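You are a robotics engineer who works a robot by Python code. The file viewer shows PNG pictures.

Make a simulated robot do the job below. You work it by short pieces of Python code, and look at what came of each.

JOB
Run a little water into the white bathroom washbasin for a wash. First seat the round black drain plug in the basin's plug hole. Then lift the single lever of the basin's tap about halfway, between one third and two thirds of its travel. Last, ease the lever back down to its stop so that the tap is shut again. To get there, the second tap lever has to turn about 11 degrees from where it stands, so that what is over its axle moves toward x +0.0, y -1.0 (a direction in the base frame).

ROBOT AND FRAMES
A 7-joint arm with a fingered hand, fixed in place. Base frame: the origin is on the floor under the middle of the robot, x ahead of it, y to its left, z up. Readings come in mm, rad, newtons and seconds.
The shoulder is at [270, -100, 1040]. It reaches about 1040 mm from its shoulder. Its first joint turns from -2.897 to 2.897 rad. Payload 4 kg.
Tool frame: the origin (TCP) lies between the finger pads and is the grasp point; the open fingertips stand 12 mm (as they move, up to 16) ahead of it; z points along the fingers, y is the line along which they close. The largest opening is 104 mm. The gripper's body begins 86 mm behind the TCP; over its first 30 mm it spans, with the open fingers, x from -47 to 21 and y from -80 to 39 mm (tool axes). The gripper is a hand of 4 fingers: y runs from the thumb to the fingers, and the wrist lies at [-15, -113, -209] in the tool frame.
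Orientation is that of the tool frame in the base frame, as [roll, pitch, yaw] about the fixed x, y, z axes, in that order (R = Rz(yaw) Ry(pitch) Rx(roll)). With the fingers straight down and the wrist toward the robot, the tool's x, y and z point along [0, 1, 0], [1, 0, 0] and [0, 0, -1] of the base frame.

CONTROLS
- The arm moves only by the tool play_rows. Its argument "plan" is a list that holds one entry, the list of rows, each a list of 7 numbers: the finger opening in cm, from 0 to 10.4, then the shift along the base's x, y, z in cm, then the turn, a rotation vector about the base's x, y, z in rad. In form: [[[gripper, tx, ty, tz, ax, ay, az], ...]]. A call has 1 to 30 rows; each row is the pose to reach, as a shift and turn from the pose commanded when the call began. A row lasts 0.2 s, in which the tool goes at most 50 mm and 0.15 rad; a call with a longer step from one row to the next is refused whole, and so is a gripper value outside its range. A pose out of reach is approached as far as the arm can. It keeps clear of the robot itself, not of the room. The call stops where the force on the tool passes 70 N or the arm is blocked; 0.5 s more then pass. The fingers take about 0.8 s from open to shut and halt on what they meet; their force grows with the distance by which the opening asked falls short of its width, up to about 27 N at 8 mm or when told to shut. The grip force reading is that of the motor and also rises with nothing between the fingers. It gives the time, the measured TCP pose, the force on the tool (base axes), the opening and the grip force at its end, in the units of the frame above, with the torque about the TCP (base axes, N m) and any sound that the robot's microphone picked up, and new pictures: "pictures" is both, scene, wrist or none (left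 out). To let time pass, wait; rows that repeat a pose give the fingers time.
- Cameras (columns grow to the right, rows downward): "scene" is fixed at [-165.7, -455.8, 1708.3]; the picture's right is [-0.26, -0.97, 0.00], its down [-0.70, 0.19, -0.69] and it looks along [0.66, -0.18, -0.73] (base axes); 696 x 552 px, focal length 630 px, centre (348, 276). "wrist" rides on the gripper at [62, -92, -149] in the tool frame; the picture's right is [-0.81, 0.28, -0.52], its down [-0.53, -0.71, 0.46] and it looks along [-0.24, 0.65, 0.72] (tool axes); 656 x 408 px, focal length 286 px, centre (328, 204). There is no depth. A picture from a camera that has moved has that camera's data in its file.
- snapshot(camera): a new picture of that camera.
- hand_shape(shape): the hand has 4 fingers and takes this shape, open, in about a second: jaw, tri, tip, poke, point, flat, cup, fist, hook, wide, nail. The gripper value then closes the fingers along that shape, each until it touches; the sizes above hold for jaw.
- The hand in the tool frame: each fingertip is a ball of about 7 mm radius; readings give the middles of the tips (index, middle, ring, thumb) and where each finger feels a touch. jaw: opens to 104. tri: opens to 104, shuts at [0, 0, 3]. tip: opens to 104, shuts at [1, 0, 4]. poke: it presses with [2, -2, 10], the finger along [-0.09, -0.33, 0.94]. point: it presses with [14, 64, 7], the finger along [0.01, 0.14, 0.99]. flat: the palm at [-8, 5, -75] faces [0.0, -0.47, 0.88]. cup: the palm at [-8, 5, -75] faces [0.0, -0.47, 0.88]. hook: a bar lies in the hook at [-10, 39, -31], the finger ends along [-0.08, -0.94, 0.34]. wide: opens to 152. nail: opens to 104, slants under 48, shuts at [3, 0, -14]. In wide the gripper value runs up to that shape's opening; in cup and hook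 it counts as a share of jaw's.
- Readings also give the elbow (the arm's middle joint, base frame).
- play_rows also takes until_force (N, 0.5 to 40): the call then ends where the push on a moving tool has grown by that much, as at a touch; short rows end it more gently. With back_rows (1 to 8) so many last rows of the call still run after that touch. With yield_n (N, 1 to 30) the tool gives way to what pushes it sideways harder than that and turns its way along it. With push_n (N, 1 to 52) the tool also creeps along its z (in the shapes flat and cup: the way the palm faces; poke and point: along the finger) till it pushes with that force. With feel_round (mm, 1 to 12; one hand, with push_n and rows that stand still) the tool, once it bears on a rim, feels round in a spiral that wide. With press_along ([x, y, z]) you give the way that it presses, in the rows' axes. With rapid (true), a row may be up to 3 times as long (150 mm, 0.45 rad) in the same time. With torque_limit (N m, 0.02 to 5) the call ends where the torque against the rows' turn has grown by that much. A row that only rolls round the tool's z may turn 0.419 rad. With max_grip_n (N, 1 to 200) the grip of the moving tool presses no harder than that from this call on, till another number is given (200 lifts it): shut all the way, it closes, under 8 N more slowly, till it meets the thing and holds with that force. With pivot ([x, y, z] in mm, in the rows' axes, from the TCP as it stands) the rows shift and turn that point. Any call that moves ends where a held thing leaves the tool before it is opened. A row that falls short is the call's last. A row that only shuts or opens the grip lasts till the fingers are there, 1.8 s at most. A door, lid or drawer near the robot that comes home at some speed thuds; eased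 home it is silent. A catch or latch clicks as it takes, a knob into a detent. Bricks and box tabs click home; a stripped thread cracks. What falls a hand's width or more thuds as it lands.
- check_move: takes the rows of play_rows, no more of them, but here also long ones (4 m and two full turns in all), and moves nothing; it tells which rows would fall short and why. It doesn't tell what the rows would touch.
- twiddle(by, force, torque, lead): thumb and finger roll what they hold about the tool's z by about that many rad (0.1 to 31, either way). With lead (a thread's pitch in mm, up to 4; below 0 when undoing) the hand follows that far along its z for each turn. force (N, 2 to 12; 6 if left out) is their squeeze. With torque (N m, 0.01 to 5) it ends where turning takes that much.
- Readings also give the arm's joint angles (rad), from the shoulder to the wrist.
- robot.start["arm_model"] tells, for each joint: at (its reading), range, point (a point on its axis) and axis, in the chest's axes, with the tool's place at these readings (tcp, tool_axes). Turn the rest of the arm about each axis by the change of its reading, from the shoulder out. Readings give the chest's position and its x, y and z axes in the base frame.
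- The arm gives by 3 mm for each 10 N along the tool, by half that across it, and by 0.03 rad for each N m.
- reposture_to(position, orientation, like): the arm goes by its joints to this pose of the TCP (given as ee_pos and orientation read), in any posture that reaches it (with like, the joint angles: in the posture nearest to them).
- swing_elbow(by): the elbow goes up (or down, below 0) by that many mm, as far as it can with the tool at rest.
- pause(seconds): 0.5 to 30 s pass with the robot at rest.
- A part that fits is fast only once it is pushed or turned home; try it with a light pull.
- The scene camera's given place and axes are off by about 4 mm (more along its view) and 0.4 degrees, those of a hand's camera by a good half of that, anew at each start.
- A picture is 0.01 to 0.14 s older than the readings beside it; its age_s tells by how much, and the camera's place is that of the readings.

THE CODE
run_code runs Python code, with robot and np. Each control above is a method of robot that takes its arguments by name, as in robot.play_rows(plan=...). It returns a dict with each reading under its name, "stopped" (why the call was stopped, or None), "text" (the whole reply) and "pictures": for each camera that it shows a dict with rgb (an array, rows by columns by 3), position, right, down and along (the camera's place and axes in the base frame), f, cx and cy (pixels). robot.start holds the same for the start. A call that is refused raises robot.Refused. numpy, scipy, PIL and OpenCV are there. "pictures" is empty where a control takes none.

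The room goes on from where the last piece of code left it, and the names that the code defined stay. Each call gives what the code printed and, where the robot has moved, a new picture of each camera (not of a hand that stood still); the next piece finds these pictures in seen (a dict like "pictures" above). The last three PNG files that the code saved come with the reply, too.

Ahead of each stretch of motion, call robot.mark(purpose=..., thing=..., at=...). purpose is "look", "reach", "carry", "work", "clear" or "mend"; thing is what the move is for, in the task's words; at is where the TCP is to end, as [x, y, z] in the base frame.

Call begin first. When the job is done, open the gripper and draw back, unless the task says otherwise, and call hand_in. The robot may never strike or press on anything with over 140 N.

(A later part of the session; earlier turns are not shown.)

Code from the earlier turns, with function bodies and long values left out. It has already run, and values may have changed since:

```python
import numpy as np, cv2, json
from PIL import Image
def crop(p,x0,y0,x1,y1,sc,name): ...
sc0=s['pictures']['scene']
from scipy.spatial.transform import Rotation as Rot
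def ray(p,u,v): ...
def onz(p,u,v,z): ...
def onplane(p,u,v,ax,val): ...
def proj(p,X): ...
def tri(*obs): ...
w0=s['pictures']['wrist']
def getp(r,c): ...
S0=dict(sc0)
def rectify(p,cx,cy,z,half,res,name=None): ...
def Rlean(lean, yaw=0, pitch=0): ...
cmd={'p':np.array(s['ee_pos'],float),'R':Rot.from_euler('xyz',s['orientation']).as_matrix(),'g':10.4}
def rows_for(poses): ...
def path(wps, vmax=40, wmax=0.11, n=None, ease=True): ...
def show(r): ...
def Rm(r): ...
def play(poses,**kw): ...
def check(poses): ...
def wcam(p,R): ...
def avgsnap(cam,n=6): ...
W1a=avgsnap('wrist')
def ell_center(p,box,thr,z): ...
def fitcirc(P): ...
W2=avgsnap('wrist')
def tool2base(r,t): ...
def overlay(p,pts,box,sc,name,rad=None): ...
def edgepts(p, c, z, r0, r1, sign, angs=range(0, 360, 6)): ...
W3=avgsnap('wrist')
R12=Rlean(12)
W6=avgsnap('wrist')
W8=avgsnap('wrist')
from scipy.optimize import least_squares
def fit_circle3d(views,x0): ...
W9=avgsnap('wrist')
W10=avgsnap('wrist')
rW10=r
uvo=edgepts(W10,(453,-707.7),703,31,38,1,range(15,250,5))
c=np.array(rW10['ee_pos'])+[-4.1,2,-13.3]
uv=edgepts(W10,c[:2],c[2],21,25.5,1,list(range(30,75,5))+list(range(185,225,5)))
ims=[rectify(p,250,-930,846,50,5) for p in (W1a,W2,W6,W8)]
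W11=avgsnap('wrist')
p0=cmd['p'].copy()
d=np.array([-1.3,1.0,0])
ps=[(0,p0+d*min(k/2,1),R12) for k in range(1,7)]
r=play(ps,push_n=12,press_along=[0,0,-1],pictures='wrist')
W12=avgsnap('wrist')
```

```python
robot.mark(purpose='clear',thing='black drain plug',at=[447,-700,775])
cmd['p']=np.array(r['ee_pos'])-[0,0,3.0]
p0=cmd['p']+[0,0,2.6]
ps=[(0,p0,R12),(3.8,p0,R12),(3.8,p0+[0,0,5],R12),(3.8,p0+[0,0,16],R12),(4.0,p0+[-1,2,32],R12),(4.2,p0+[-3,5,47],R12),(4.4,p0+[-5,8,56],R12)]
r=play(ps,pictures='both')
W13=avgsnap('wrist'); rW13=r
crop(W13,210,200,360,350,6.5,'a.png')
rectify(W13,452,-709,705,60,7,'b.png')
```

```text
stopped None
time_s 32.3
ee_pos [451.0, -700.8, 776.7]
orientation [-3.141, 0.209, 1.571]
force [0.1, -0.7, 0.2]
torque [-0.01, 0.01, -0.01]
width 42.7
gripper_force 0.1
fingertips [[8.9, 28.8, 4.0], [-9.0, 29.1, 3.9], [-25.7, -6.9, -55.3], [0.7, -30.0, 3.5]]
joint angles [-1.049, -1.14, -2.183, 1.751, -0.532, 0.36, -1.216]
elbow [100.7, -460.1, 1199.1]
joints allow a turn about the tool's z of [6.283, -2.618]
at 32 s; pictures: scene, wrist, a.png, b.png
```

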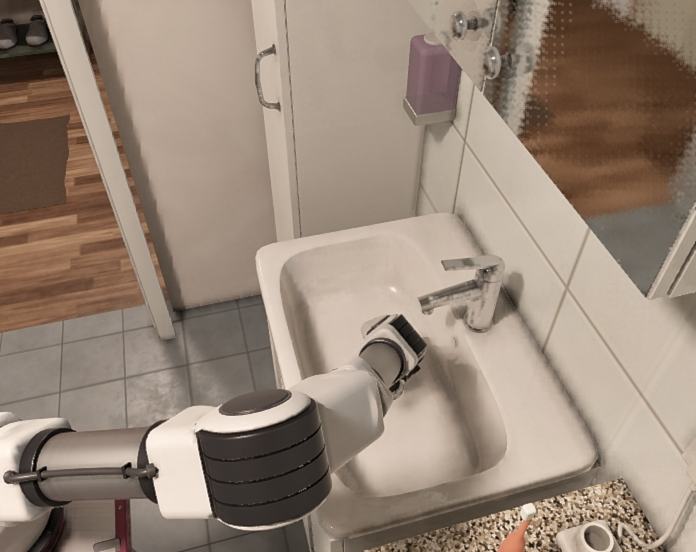

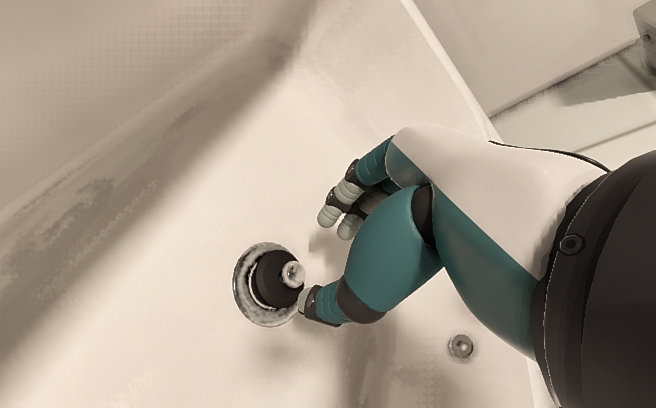

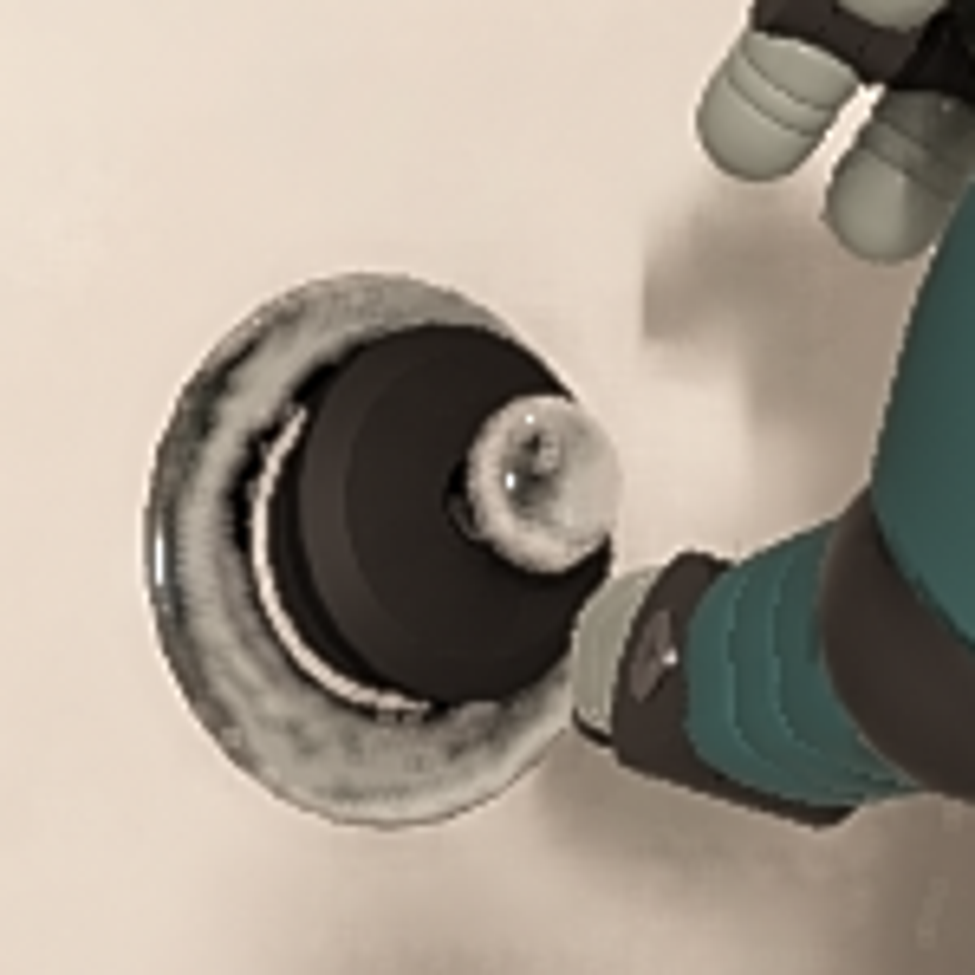

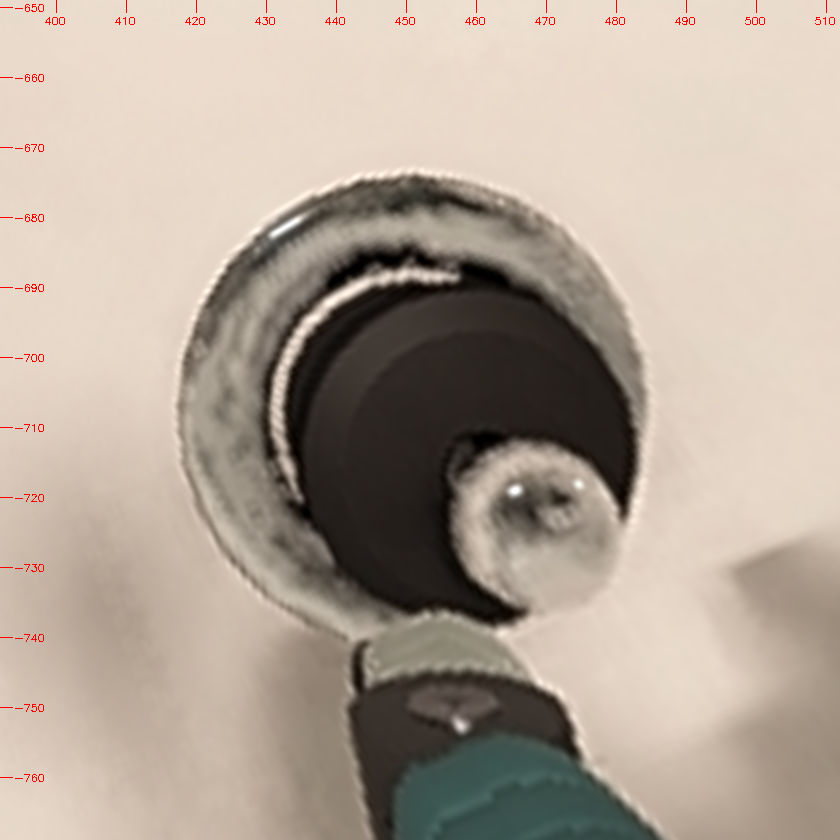

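```python
def fitz(p,uv,z): 
    f=fitcirc(np.array([onz(p,u,v,z) for u,v in uv])); return np.r_[f[0],f[1],f[2]].round(2)
print('cam',W13['position'],W12['position'])
uvo=edgepts(W13,(451,-707),705,31,37,1,list(range(-15,245,5)))
print('ring',[fitz(W13,uvo,z) for z in (703,705,707)])
uvp=edgepts(W13,(458.5,-714),705,22,27,1,list(range(-15,85,4))+list(range(205,255,4))+[280,284,288])
print('plug',[(z,fitz(W13,uvp,z)) for z in (705,709,711,713,715,717)])
# same plug on the deck for its true radius
pv=[(W1a,edgepts(W1a,(243,-905.5),851,20,27,1,list(range(-20,235,6)))),(W2,edgepts(W2,(242,-906),851,20,27,1,range(-15,240,6))),(W3,edgepts(W3,(242,-906.5),851,20,27,1,list(range(0,195,5))+[255,265,272]))]
print(fit_circle3d(pv,[242,-906,851,23]))
for p,uv in pv: print([fitz(p,uv,z) for z in (849,851,853)])
# radial profiles toward the camera
def prof(p,c,z,ang,r0,r1):
    rr=np.arange(r0,r1,0.25); out=[]
    for a in np.linspace(ang-12,ang+12,9):
        P=np.stack([c[0]+rr*np.cos(np.radians(a)),c[1]+rr*np.sin(np.radians(a)),np.full_like(rr,z)],-1)
        uv=np.array([proj(p,X) for X in P])-.5
        out.append(cv2.remap(p['rgb'].mean(2).astype(np.float32),uv[:,0].astype(np.float32)[None],uv[:,1].astype(np.float32)[None],cv2.INTER_CUBIC)[0])
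    return rr,np.mean(out,0)
def gam(im): return (255*np.clip(im/255.*2.2,0,1)**0.7).astype(np.uint8)
ims=[gam(rectify(p,451,-708,705,40,6)) for p in (W10,W11,W12,W13)]
Image.fromarray(np.vstack([np.hstack(ims[:2]),np.hstack(ims[2:])])).save('a.png')
Image.fromarray(gam(rectify(W3,243,-906,846,40,10))).save('b.png')
```

```text
cam [ 359.3 -609.1  910.2] [ 364.5 -618.7  857.7]
ring [array([ 451.63, -708.64,   33.82,    0.33]), array([ 450.74, -707.68,   33.49,    0.32]), array([ 449.84, -706.71,   33.16,    0.32])]
plug [(705, array([ 458.36, -713.51,   24.63,    0.56])), (709, array([ 456.43, -711.48,   24.15,    0.54])), (711, array([ 455.46, -710.46,   23.91,    0.54])), (713, array([ 454.5 , -709.44,   23.67,    0.53])), (715, array([ 453.53, -708.43,   23.43,    0.53])), (717, array([ 452.57, -707.41,   23.19,    0.52]))]
(array([ 244.09, -908.73,  847.2 ,   24.02]), np.float64(0.4513627120183834))
[array([ 243.73, -907.2 ,   23.89,    0.3 ]), array([ 243.24, -905.67,   23.71,    0.3 ]), array([ 242.76, -904.13,   23.52,    0.29])]
[array([ 242.79, -907.19,   23.79,    0.29]), array([ 241.87, -905.95,   23.55,    0.29]), array([ 240.95, -904.71,   23.32,    0.28])]
[array([ 243.41, -908.02,   23.86,    0.33]), array([ 242.17, -906.74,   23.55,    0.33]), array([ 240.93, -905.47,   23.23,    0.32])]
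at 32 s; pictures: a.png, b.png
```

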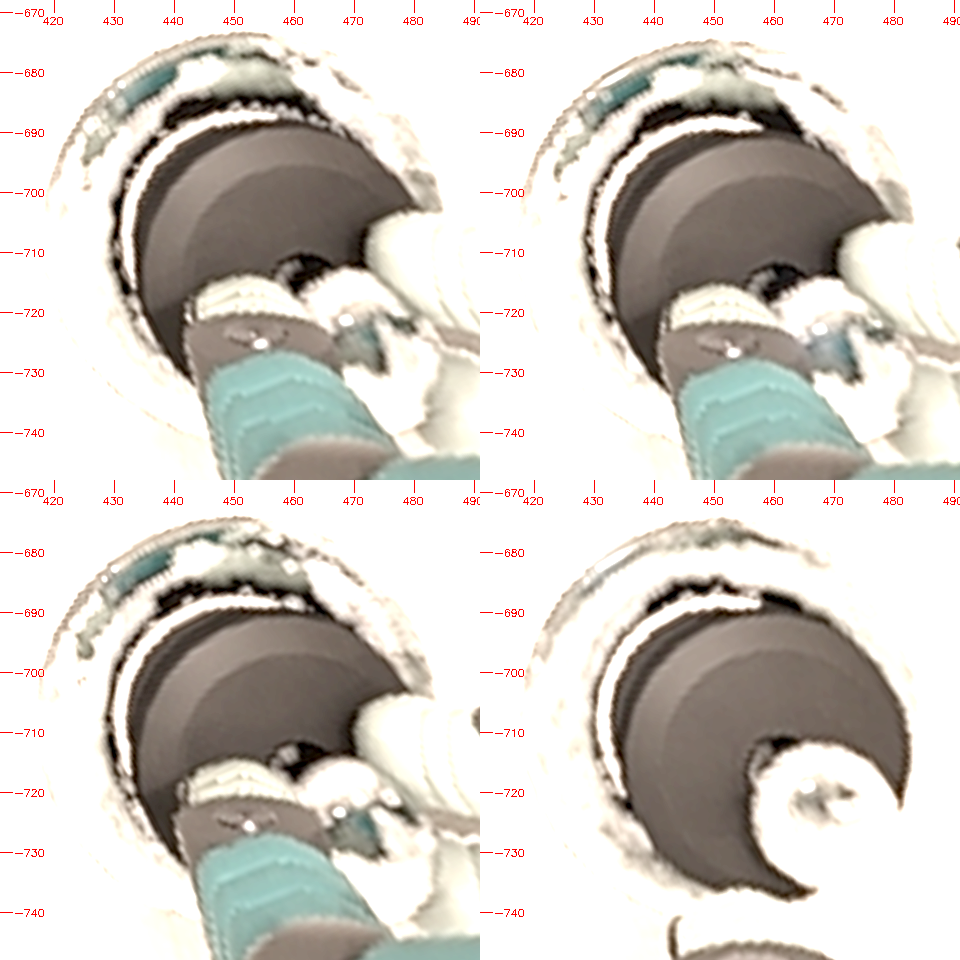

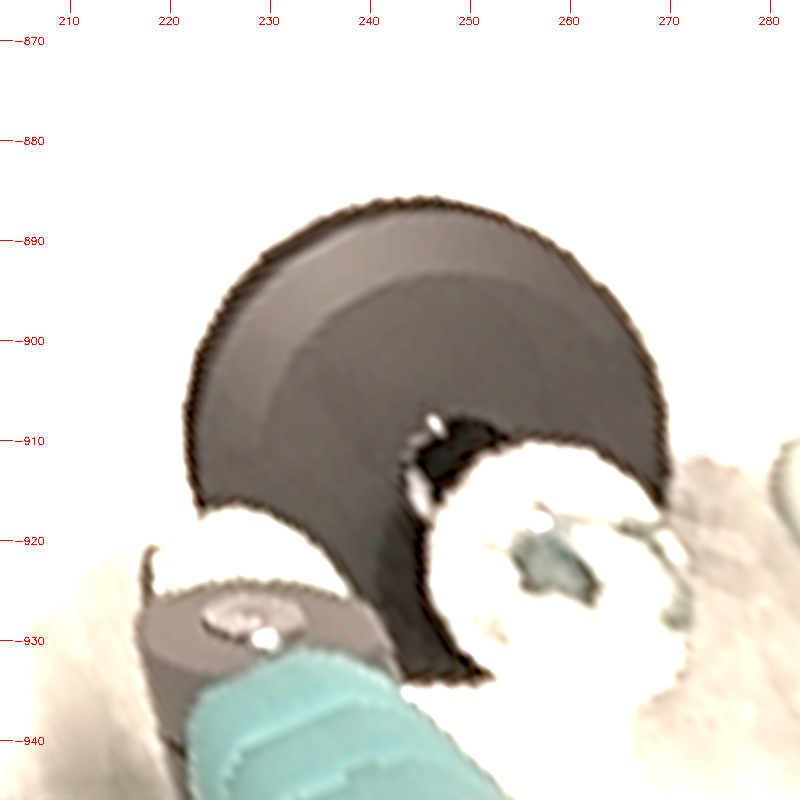

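```python
robot.mark(purpose='mend',thing='black drain plug',at=[456,-711,725.5])
cmd['p']=np.array(r['ee_pos'])+[0.5,-0.6,-0.7]
tg=np.array([456.3,-711.2,725.4])
ps=[(4.2,(452.5,-703.5,769),R12),(4.0,(454.5,-708,755),R12),(3.8,(456,-710.6,742),R12),(3.8,tg+[0,0,8],R12),(3.8,tg+[0,0,2.5],R12),(3.8,tg,R12)]
r=play(ps,pictures='wrist')
W14=avgsnap('wrist'); rW14=r
crop(W14,240,190,390,340,6.5,'a.png')
rectify(W14,452,-709,705,60,7,'b.png')
uvo=edgepts(W14,(451,-707),705,31,37,1,list(range(5,235,5)))
print('ring',fitz(W14,uvo,705))
```

```text
stopped None
time_s 33.8
ee_pos [456.4, -712.7, 726.9]
orientation [3.141, 0.209, 1.57]
force [-0.8, -0.1, 0.1]
torque [-0.03, 0.04, 0.01]
width 38.7
gripper_force 0.0
fingertips [[9.4, 25.8, 4.0], [-8.9, 27.6, 4.0], [-25.7, -6.9, -55.3], [-0.3, -26.7, 2.7]]
joint angles [-1.093, -1.236, -2.227, 1.681, -0.571, 0.333, -1.237]
elbow [112.9, -475.6, 1155.7]
joints allow a turn about the tool's z of [6.283, -2.618]
ring [ 450.05 -706.23   33.22    0.72]
at 34 s; pictures: scene, wrist, a.png, b.png
```

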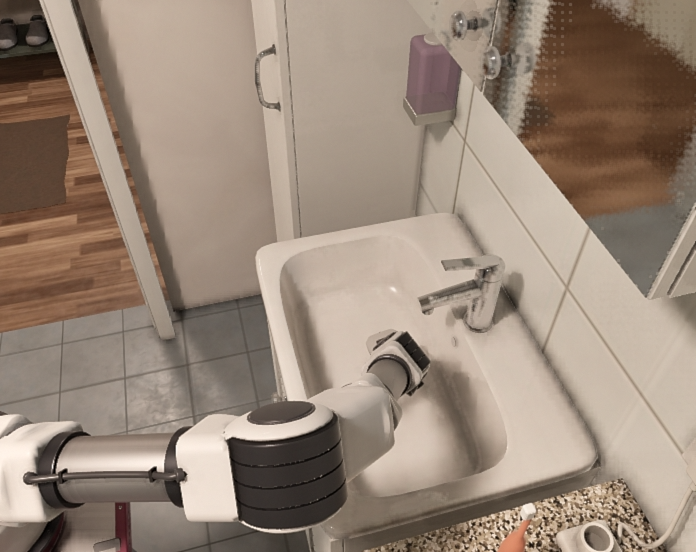

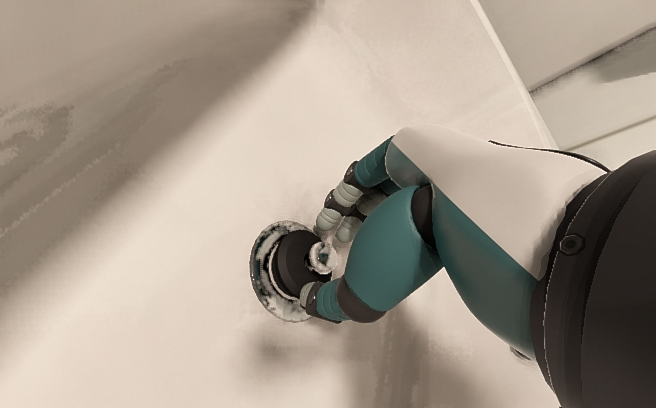

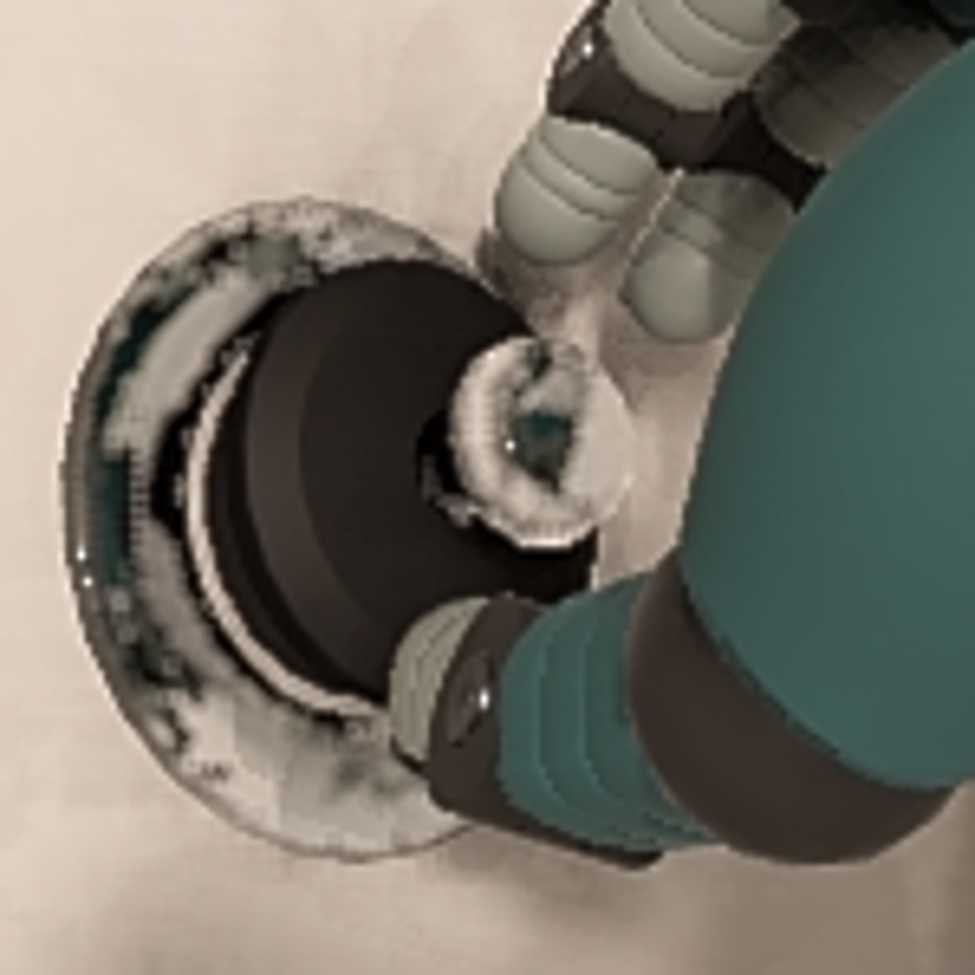

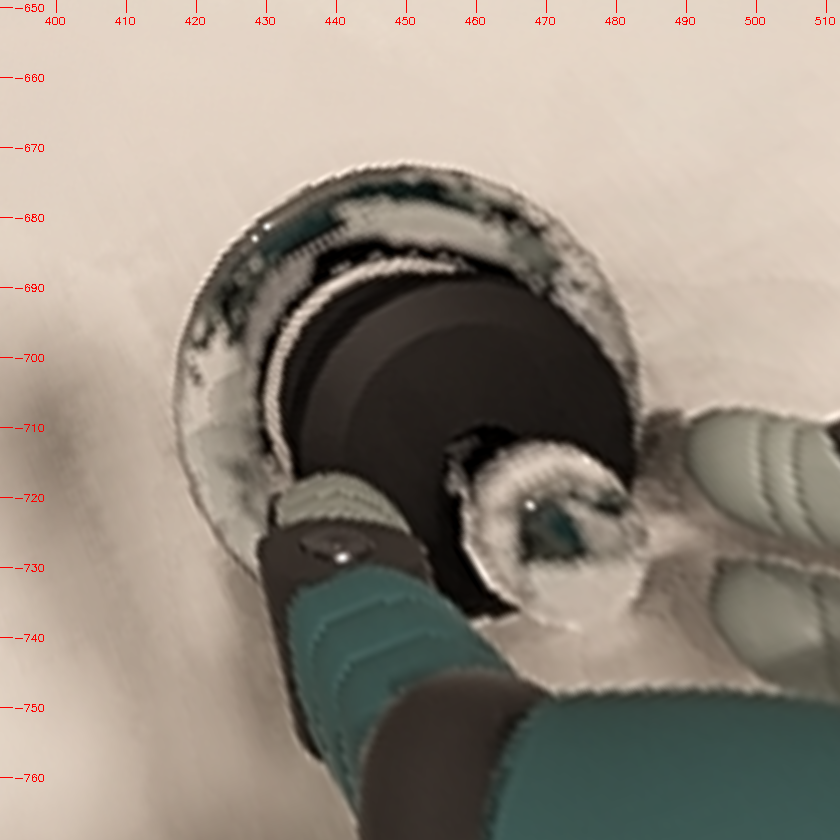

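```python
def robust(p,uv,z):
    P=np.array([onz(p,u,v,z) for u,v in uv])[:,:2]; c,R,_=fitcirc(P)
    f=least_squares(lambda x:np.linalg.norm(P-x[:2],axis=1)-x[2],[*c,R],loss='cauchy',f_scale=0.2); return f.x,np.median(abs(f.fun))
res={}
for nm,p,cr,cp,ar,ap in (('13',W13,(450.7,-707.7),(458.4,-713.5),list(range(5,235,3)),list(range(0,80,3))+list(range(205,250,3))+[274,278,282]),('14',W14,(450,-706.2),(458.6,-712.7),list(range(5,222,3)),list(range(-8,85,3))+[270,274,278])):
    ro,e=robust(p,edgepts(p,cr,705,32,36,1,ar),705)
    uv1=edgepts(p,cp,705,22.5,26.5,1,ap); uv2=edgepts(p,cp,705,23,26,-1,range(115,170,3))
    pl,e2=robust(p,np.r_[uv1,uv2],705)
    tp,e3=robust(p,edgepts(p,np.array(cp)+[1.5,-1.5],705,16,20.5,1,range(85,185,3)),705)
    hi,e4=robust(p,edgepts(p,cr,705,17.5,20,1,range(95,200,3)),705)
    print(nm,'ring',ro,e,'plug',pl,e2,'top',tp,e3,'hole',hi,e4)
    for h in (3,5,7,9,11,13):
        k=(p['position'][2]-705-h)/(p['position'][2]-705); c=p['position'][:2]+(pl[:2]-p['position'][:2])*k
        print('   h',h,'off',c-ro[:2],'r',round(pl[2]*k,2))
```

```text
13 ring [ 450.96 -707.83   33.63] 0.12210570087752615 plug [ 458.89 -714.25   24.22] 0.1455679187776031 top [ 460.03 -714.98   18.66] 0.054275974853124964 hole [ 451.29 -707.87   18.78] 0.07780427331642414
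   h 3 off [ 6.47 -4.88] r 23.86
   h 5 off [ 5.5  -3.86] r 23.63
   h 7 off [ 4.53 -2.83] r 23.39
   h 9 off [ 3.56 -1.81] r 23.15
   h 11 off [ 2.59 -0.78] r 22.92
   h 13 off [1.62 0.24] r 22.68
14 ring [ 450.2  -706.32   33.53] 0.10475299095090662 plug [ 458.91 -713.06   23.99] 0.08270222231963942 top [ 460.39 -714.51   19.31] 0.04340897985506409 hole [ 450.52 -706.42   18.76] 0.07925289173685002
   h 3 off [ 6.87 -4.95] r 23.52
   h 5 off [ 5.64 -3.75] r 23.22
   h 7 off [ 4.42 -2.55] r 22.91
   h 9 off [ 3.19 -1.36] r 22.6
   h 11 off [ 1.96 -0.16] r 22.29
   h 13 off [0.74 1.04] r 21.98
at 34 s; pictures: none, as the robot has not moved
```

```python
p=cmd['p']+[0,1.6,-1.6]
r=play([(3.3,p,R12),(0,p,R12),(0,p,R12)],max_grip_n=10)
if r.get('touch') and sum(t is not None for t in r['touch'])>=2:
    d=np.array([-5.2,3.4,0])
    ps=[(0,p+[0,0,2.5],R12),(0,p+d*.5+[0,0,3.5],R12),(0,p+d+[0,0,3.5],R12),(0,p+d+[0,0,2],R12),(0,p+d+[0,0,1],R12),(0,p+d+[0,0,0],R12),(0,p+d+[0,0,-1],R12),(0,p+d+[0,0,-2],R12),(0,p+d+[0,0,-3.5],R12),(0,p+d+[0,0,-5],R12),(0,p+d+[0,0,-7],R12)]
    r=play(ps,until_force=4,pictures='wrist')
W15=avgsnap('wrist'); rW15=r
crop(W15,240,190,390,340,6.5,'a.png')
rectify(W15,452,-709,705,60,7,'b.png')
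```

```text
stopped None
time_s 35.7
ee_pos [455.1, -711.5, 725.8]
orientation [3.141, 0.209, 1.57]
force [-0.3, 0.3, -0.5]
torque [0.0, 0.02, 0.0]
width 12.9
gripper_force 10.4
fingertips [[8.9, 12.8, 4.2], [-9.6, 13.4, 3.7], [-25.0, -7.1, -59.4], [0.5, -15.1, 2.9]]
joint angles [-1.091, -1.236, -2.231, 1.686, -0.571, 0.328, -1.236]
elbow [107.2, -477.6, 1157.3]
mean force [0.42, 0.24, 0.27]
touch [[6.4, 8.2, 4.4], [-6.0, 9.2, 3.2], None, [-0.2, -10.6, 3.3]]
joints allow a turn about the tool's z of [6.283, -2.618]
stopped stopped in row 10: the force on the tool changed by as much as was asked; the commanded pose now lies on the row's line, as far along as the tool got
time_s 38.1
ee_pos [449.4, -705.5, 725.2]
orientation [-3.141, 0.209, 1.571]
force [-0.2, -1.0, 1.8]
torque [-0.02, 0.02, 0.01]
width 12.8
gripper_force 10.2
fingertips [[8.9, 12.8, 4.2], [-8.6, 11.6, 3.9], [-25.1, -4.8, -65.0], [1.3, -15.0, 3.2]]
joint angles [-1.079, -1.23, -2.231, 1.705, -0.576, 0.319, -1.236]
elbow [102.4, -473.9, 1158.9]
touch [[7.8, 6.5, 4.3], [-6.3, 9.2, 2.9], None, [1.4, -9.6, 3.2]]
joints allow a turn about the tool's z of [6.283, -2.618]
stopped in row 10 the force on the tool changed by as much as was asked; the commanded pose now lies on the row's line, as far along as the tool got
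at 38 s; pictures: scene, wrist, a.png, b.png
```

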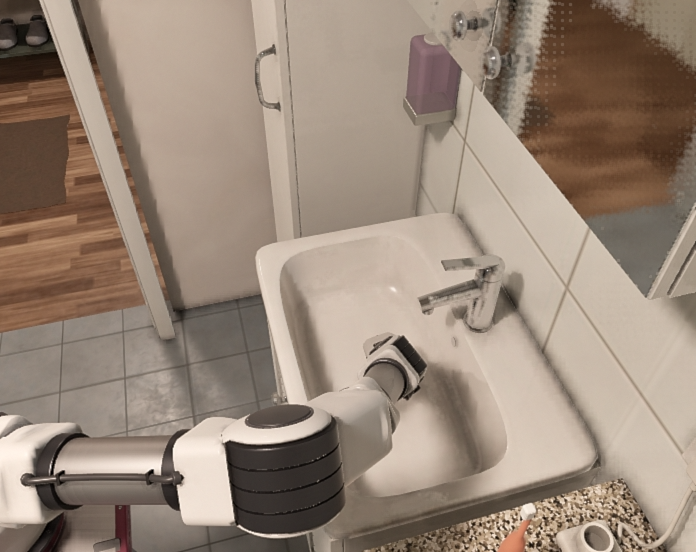

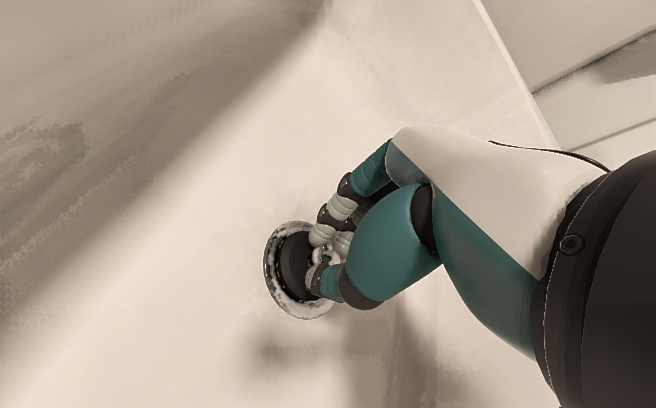

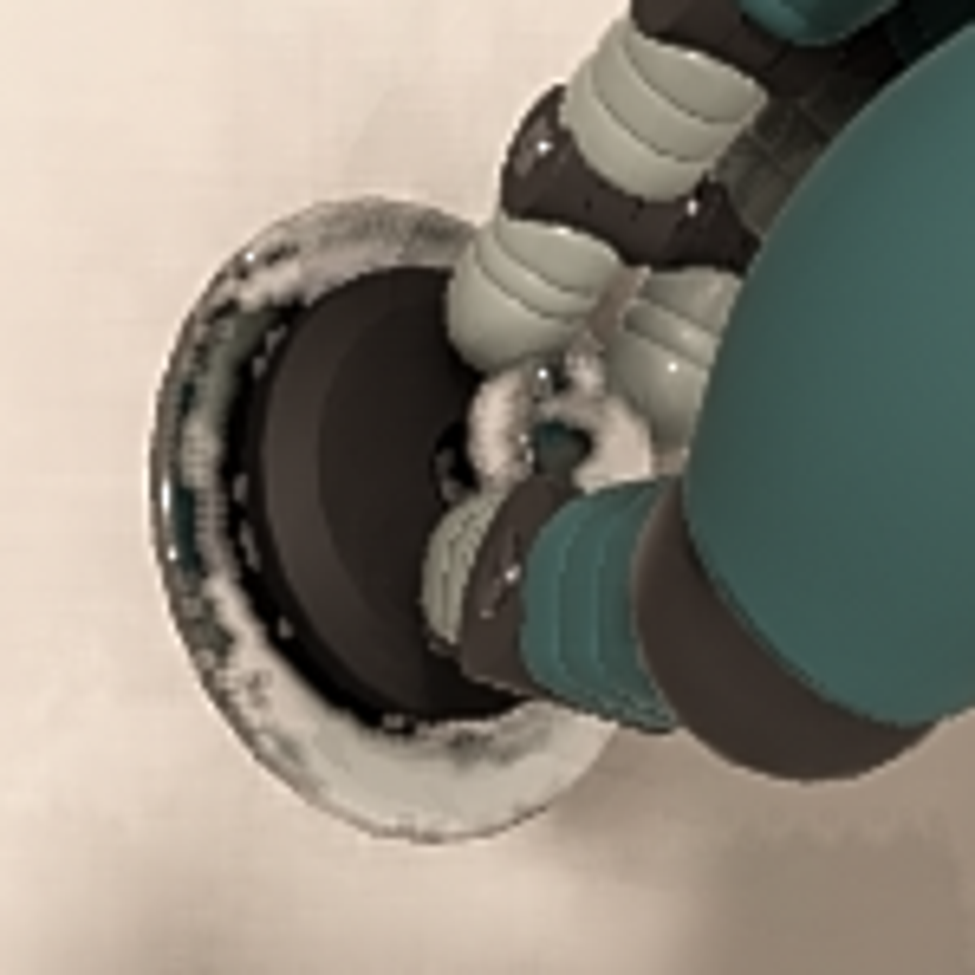

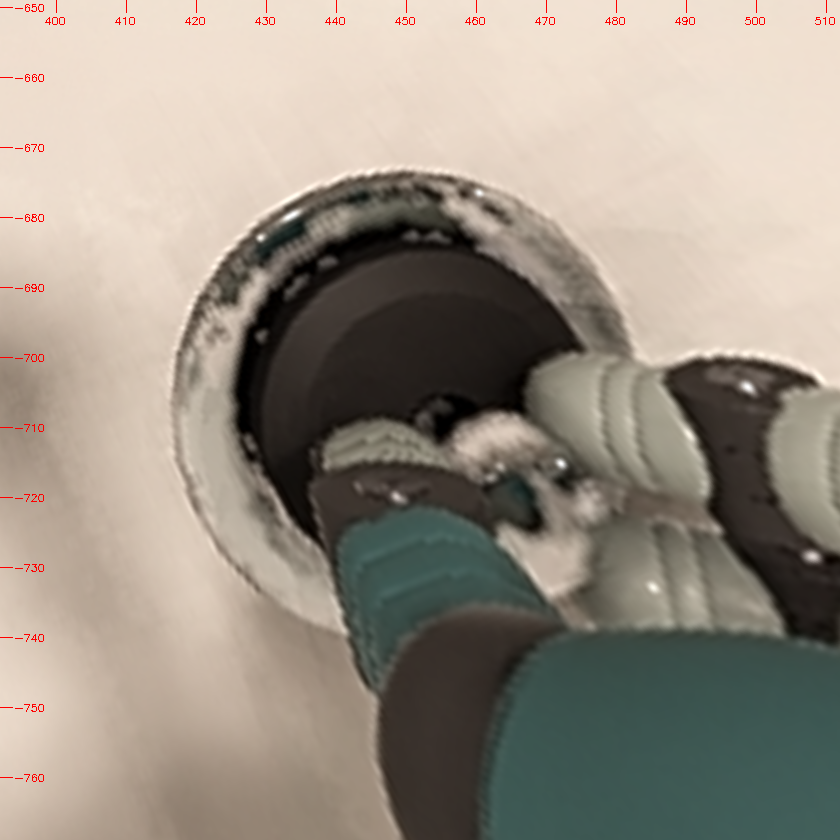

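```python
p=W15
ro,e=robust(p,edgepts(p,(449.7,-706.7),705,32,36,1,list(range(15,250,3))),705)
tp,e3=robust(p,edgepts(p,(454.8,-709.5),705,16.5,21,1,range(85,185,3)),705)
uv1=edgepts(p,(453.3,-708.3),705,22.5,26.5,1,list(range(30,70,3))+list(range(205,228,3))); uv2=edgepts(p,(453.3,-708.3),705,22.5,26,-1,range(100,185,3))
pl,e2=robust(p,np.r_[uv1,uv2],705)
print(ro,e,tp,e3,pl,e2)
for h in (4,5.5,7):
    k=(p['position'][2]-705-h)/(p['position'][2]-705); c=p['position'][:2]+(pl[:2]-p['position'][:2])*k
    print('   h',h,'off',c-ro[:2],'r',round(pl[2]*k,2))
```

```text
[ 450.11 -707.26   33.68] 0.09151167455375031 [ 454.92 -710.27   19.43] 0.060040906135258254 [ 453.51 -709.03   24.22] 0.09749942954544011
   h 4 off [0.93 0.68] r 23.6
   h 5.5 off [0.01 1.6 ] r 23.36
   h 7 off [-0.92  2.52] r 23.12
at 38 s; pictures: none, as the robot has not moved
```

```python
def adj(p,x):
    R=Rot.from_rotvec(x[3:6]).as_matrix(); q=dict(p); q['position']=p['position']+x[:3]
    for k in ('right','down','along'): q[k]=R@p[k]
    return q
known=[((243.3,-907.8,848.5),proj(S0,(252.3,-898.3,848.5))),((450.6,-707.8,705),proj(S0,(457.4,-697.4,705)))]
ov,_=tri((W1a,280+28/6,65+768/6),(W2,265+75/5,635/5),(W13,460.5,346),(W9,483.5,347.5)); print('overflow',ov,_)
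known.append((ov,np.array([400+378/7,230+780/7])))
known.append((tri((w0,487,358),(sc0,453,213))[0]*0+np.array([447.5,-873,846]),np.array([400+553/7,230+640/7])))
def rs(x): 
    q=adj(S0,x); return np.r_[np.concatenate([(proj(q,X)-uv)/s_ for (X,uv),s_ in zip(known,(0.6,0.6,0.8,2))]),x[:3]/5,x[3:]/0.008]
f=least_squares(rs,np.zeros(6)); print(f.x[:3],np.degrees(f.x[3:]),f.fun); SC=adj(S0,f.x); xsc=f.x
print('far',tri((SC,400+289/7,230+212/7),(W1a,280+655/6,65+92/6)))
print('near',tri((SC,400+316/7,230+272/7),(W1a,280+622/6,65+150/6)))
for nm,p,pts_ in (('W1a',W1a,[(280+655/6,65+92/6),(280+622/6,65+150/6)]),('SC',SC,[(400+289/7,230+212/7),(400+316/7,230+272/7)])):
    for u,v in pts_: print(nm,[onplane(p,u,v,0,x) for x in (437,448,459)])
def rect_x(p,x,cy,cz,half,res):
    n=int(2*half*res); ys=cy-(np.arange(n)-n/2+.5)/res; zs=cz-(np.arange(n)-n/2+.5)/res
    Y,Z=np.meshgrid(ys,zs); P=np.stack([np.full_like(Y,x),Y,Z],-1)-p['position']
    zz=P@p['along']; U=p['cx']+p['f']*(P@p['right'])/zz-.5; V=p['cy']+p['f']*(P@p['down'])/zz-.5
    im=cv2.remap(np.ascontiguousarray(p['rgb']),U.astype(np.float32),V.astype(np.float32),cv2.INTER_CUBIC)
    for g in np.arange(np.ceil((cy-half)/20)*20,cy+half,20):
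        u=int(-(g-cy)*res+n/2); cv2.line(im,(u,0),(u,n),(255,120,120),1); cv2.putText(im,str(int(g)),(u-15,14),0,0.4,(200,0,0))
    for g in np.arange(np.ceil((cz-half)/20)*20,cz+half,20):
        v=int(-(g-cz)*res+n/2); cv2.line(im,(0,v),(n,v),(255,120,120),1); cv2.putText(im,str(int(g)),(2,v-2),0,0.4,(200,0,0))
    return im
ims=[rect_x(p,437,-825,965,90,3.5) for p in (W1a,W2,W8,SC)]
Image.fromarray(np.vstack([np.hstack(ims[:2]),np.hstack(ims[2:])])).save('a.png')
```

```text
overflow [ 451.62 -834.99  795.81] [array([ 0.1, -0.4]), array([ 0.5, -0.1]), array([-0.4,  0.7]), array([-0.6,  0.4])]
[-3.72 -2.45  1.56] [-0.14  0.12 -0.52] [ 0.37  0.17 -0.51 -0.5   0.34  0.4  -0.12  0.1  -0.74 -0.49  0.31 -0.31
  0.27 -1.13]
far (array([ 460.63, -787.69, 1009.78]), [array([-0.2,  0.1]), array([0.2, 0.2])])
near (array([ 444.6 , -788.01, 1006.27]), [array([-0.3,  0.1]), array([0.4, 0.4])])
W1a [array([ 437.  , -780.81, 1017.91]), array([ 448.  , -783.89, 1014.1 ]), array([ 459.  , -786.97, 1010.28])]
W1a [array([ 437.  , -785.26, 1009.06]), array([ 448.  , -788.53, 1004.86]), array([ 459.  , -791.8 , 1000.66])]
SC [array([ 437.  , -775.61, 1036.07]), array([ 448.  , -781.37, 1023.85]), array([ 459.  , -787.12, 1011.62])]
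SC [array([ 437.  , -784.43, 1015.03]), array([ 448.  , -790.35, 1002.43]), array([ 459.  , -796.26,  989.83])]
at 38 s; pictures: a.png
```

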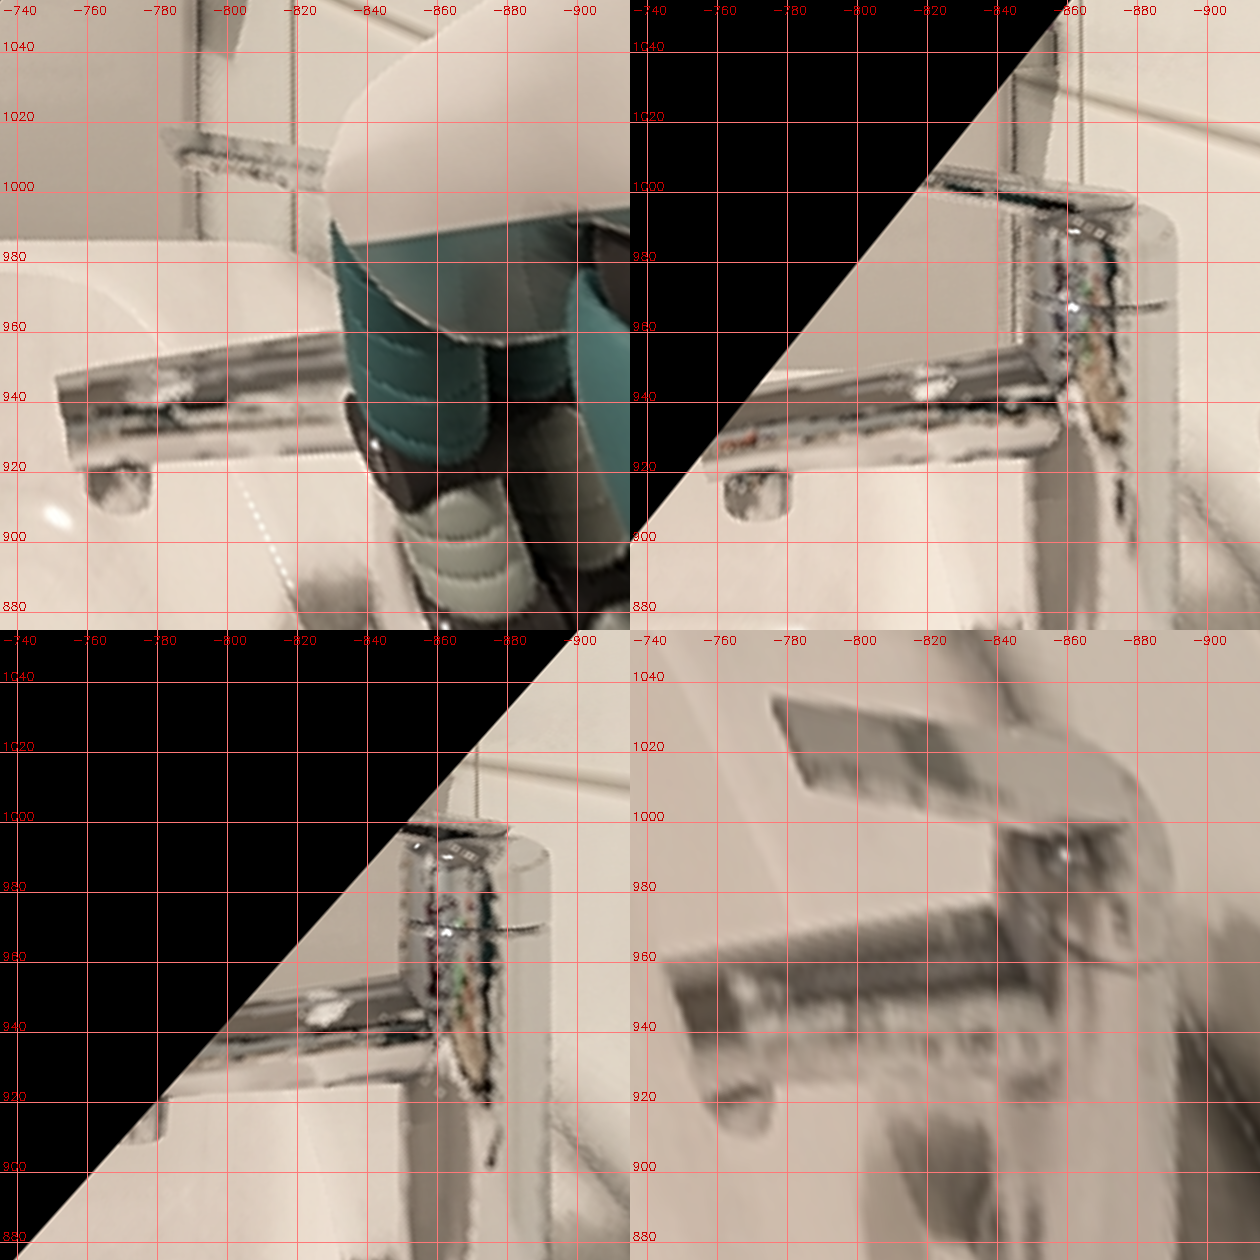

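```python
def Rtap(t):
    t=np.radians(t); return np.array([[1,0,0],[0,-np.sin(t),np.cos(t)],[0,-np.cos(t),-np.sin(t)]]).T
RC=Rtap(20); print(np.linalg.det(RC))
rv=Rot.from_matrix(RC@R12.T).as_rotvec(); print(rv,np.degrees(np.linalg.norm(rv)))
def mix(a): return Rot.from_rotvec(rv*a).as_matrix()@R12
cmd['p']=np.array(r['ee_pos'])+[0.3,-0.5,-0.5]
p0=cmd['p'].copy()
sv=dict(cmd); cmd['p']=p0+[0,0,14]; cmd['g']=3.8
leg=path([(3.8,p0+[0,4,60],mix(0.0)),(4,(447,-685,865),mix(0.15)),(4,(449,-672,955),mix(0.58)),(4,(453,-700,1005),RC)],vmax=34,wmax=0.115)
cmd.update(sv)
ps=[(3.8,p0,R12),(3.8,p0+[0,0,4],R12),(3.8,p0+[0,0,14],R12)]+leg
print(len(ps))
for g,p,R in ps:
    print(np.round(p),'wrist',np.round(p+R@[-15,-113,-209]),'cam',np.round(p+R@[62,-92,-149]),'knuck',np.round(p+R@[-35,55,-55]))
ps_up=ps
check(ps)
check([(4,(453,-700,1005),RC),(3,(454,-802,1002),RC),(3,(454,-809,1016),Rtap(31))])
```

```text
1.0
[-0.79 -1.07 -1.23] 103.59400233359374
23
[ 450. -706.  725.] wrist [ 337. -677.  932.] cam [ 358. -614.  858.] knuck [ 505. -729.  786.]
[ 450. -706.  729.] wrist [ 337. -677.  936.] cam [ 358. -614.  862.] knuck [ 505. -729.  790.]
[ 450. -706.  739.] wrist [ 337. -677.  946.] cam [ 358. -614.  872.] knuck [ 505. -729.  800.]
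[ 450. -705.  753.] wrist [ 337. -676.  961.] cam [ 358. -614.  886.] knuck [ 505. -728.  814.]
[ 450. -703.  780.] wrist [ 337. -674.  987.] cam [ 358. -611.  913.] knuck [ 505. -725.  841.]
[ 449. -697.  813.] wrist [ 331. -660. 1017.] cam [ 356. -600.  941.] knuck [ 502. -720.  876.]
[ 448. -689.  846.] wrist [ 319. -630. 1038.] cam [ 355. -577.  962.] knuck [ 493. -713.  914.]
[ 447. -684.  870.] wrist [ 311. -605. 1048.] cam [ 356. -559.  972.] knuck [ 485. -708.  942.]
[ 447. -681.  887.] wrist [ 307. -584. 1052.] cam [ 360. -545.  978.] knuck [ 479. -704.  962.]
[ 447. -679.  902.] wrist [ 304. -564. 1053.] cam [ 365. -532.  980.] knuck [ 473. -700.  980.]
[ 448. -676.  915.] wrist [ 305. -544. 1051.] cam [ 372. -521.  981.] knuck [ 467. -696.  995.]
[ 448. -675.  926.] wrist [ 307. -526. 1047.] cam [ 380. -511.  981.] knuck [ 461. -691. 1009.]
[ 448. -673.  936.] wrist [ 312. -509. 1041.] cam [ 389. -502.  979.] knuck [ 455. -686. 1020.]
[ 449. -672.  946.] wrist [ 318. -494. 1034.] cam [ 400. -496.  977.] knuck [ 449. -682. 1031.]
[ 449. -672.  955.] wrist [ 327. -481. 1027.] cam [ 412. -491.  975.] knuck [ 443. -677. 1040.]
[ 449. -673.  964.] wrist [ 338. -470. 1019.] cam [ 424. -489.  973.] knuck [ 438. -673. 1048.]
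[ 450. -675.  972.] wrist [ 350. -462. 1011.] cam [ 438. -489.  972.] knuck [ 433. -670. 1056.]
[ 450. -678.  980.] wrist [ 365. -457. 1003.] cam [ 452. -492.  971.] knuck [ 429. -668. 1062.]
[ 451. -682.  987.] wrist [ 381. -455.  995.] cam [ 467. -498.  970.] knuck [ 425. -667. 1067.]
[ 452. -687.  994.] wrist [ 398. -455.  987.] cam [ 483. -505.  969.] knuck [ 422. -666. 1071.]
[ 452. -693. 1000.] wrist [ 417. -458.  979.] cam [ 498. -515.  969.] knuck [ 420. -666. 1074.]
[ 453. -698. 1003.] wrist [ 431. -463.  973.] cam [ 510. -524.  969.] knuck [ 419. -667. 1075.]
[ 453. -700. 1005.] wrist [ 438. -465.  970.] cam [ 515. -529.  970.] knuck [ 418. -667. 1075.]
every row is in reach
fingertips at the last pose, as now bent (base frame): [[463.0, -708.0, 1015.0], [445.0, -708.0, 1015.0], [430.0, -638.0, 1022.0], [455.0, -698.0, 990.0]]
every row is in reach
fingertips at the last pose, as now bent (base frame): [[464.0, -819.0, 1024.0], [446.0, -819.0, 1024.0], [431.0, -751.0, 1045.0], [456.0, -804.0, 1001.0]]
at 38 s; pictures: scene, wrist
```

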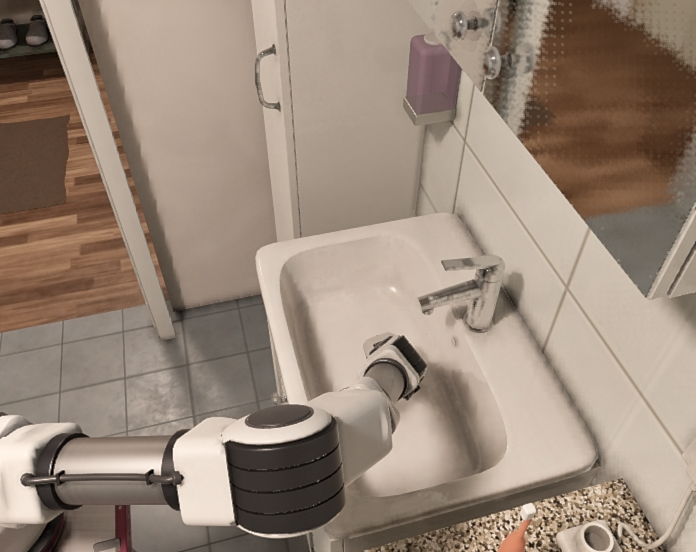

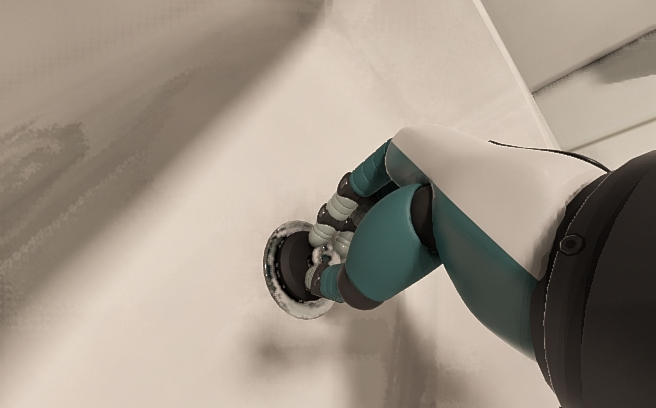

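```python
robot.mark(purpose='clear',thing='black drain plug',at=[450,-705,739])
sv=dict(cmd); cmd['p']=p0+[0,0,14]; cmd['g']=3.8
leg=path([(3.8,p0+[0,4,60],mix(0.0)),(4,(447,-685,865),mix(0.15)),(4,(449,-680,955),mix(0.58)),(4,(453,-728,1008),RC)],vmax=34,wmax=0.115)
cmd.update(sv)
r=play([(3.8,p0,R12),(3.8,p0+[0,0,4],R12),(3.8,p0+[0,0,14],R12)]+leg[:2],pictures='wrist')
W16=avgsnap('wrist'); p=W16
ro,e=robust(p,edgepts(p,(450.5,-707.3),705,32,36,1,list(range(-10,250,3))),705)
pl,e2=robust(p,edgepts(p,(453.3,-708.3),705,22,27,1,list(range(-20,80,3))+list(range(200,260,3))),705)
print(ro,e,pl,e2)
for h in (4,5.5,7):
    k=(p['position'][2]-705-h)/(p['position'][2]-705); c=p['position'][:2]+(pl[:2]-p['position'][:2])*k
    print('   h',h,'off',c-ro[:2],'r',round(pl[2]*k,2))
rectify(W16,452,-709,705,60,7,'b.png')
if np.linalg.norm(c-ro[:2])<4 and r['stopped'] is None:
    robot.mark(purpose='reach',thing='tap lever',at=[454,-802,1002])
    r=play(leg[2:])
    r=robot.hand_shape(shape='tip'); show(r); cmd['g']=10.4
    W17=avgsnap('wrist'); S17=avgsnap('scene'); rW17=r
    crop(S17,345,355,425,420,10,'c.png')
```

```text
stopped None
time_s 40.5
ee_pos [451.6, -707.1, 780.5]
orientation [-3.141, 0.209, 1.571]
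force [-0.4, 0.5, -0.3]
torque [-0.01, 0.02, 0.0]
width 38.1
gripper_force 0.1
fingertips [[8.4, 26.0, 3.7], [-9.3, 25.8, 5.0], [-25.5, -6.6, -55.4], [0.3, -26.7, 2.9]]
joint angles [-1.049, -1.147, -2.169, 1.73, -0.548, 0.382, -1.203]
elbow [101.7, -459.5, 1195.9]
joints allow a turn about the tool's z of [6.283, -2.618]
[ 450.02 -706.11   33.62] 0.11585113782928147 [ 452.31 -706.86   24.24] 0.1498679284981712
   h 4 off [0.53 1.02] r 23.78
   h 5.5 off [-0.13  1.69] r 23.61
   h 7 off [-0.79  2.36] r 23.43
stopped None
time_s 44.6
ee_pos [453.7, -730.0, 1007.9]
orientation [1.924, 0.002, -0.005]
force [-0.2, 0.5, 0.0]
torque [0.02, 0.01, 0.02]
width 39.5
gripper_force 0.1
fingertips [[9.2, 26.2, 4.1], [-8.8, 27.3, 4.8], [-25.5, -6.6, -55.4], [0.3, -28.6, 3.2]]
joint angles [-1.094, -1.213, -2.009, 2.211, -0.166, -1.787, -1.049]
elbow [116.5, -473.8, 1174.0]
joints allow a turn about the tool's z of [0.349, -5.585]
stopped None
time_s 45.5
ee_pos [453.9, -730.0, 1007.9]
orientation [1.923, 0.002, -0.004]
force [0.6, 0.2, -0.8]
torque [-0.02, 0.0, -0.02]
width 96.3
gripper_force 0.1
fingertips [[0.0, 58.6, 1.8], [-9.3, -3.9, -44.0], [-25.5, -6.6, -55.4], [-0.1, -59.3, 0.9]]
joint angles [-1.094, -1.213, -2.011, 2.211, -0.166, -1.787, -1.049]
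elbow [116.5, -473.8, 1174.0]
at 47 s; pictures: scene, wrist, b.png, c.png
```

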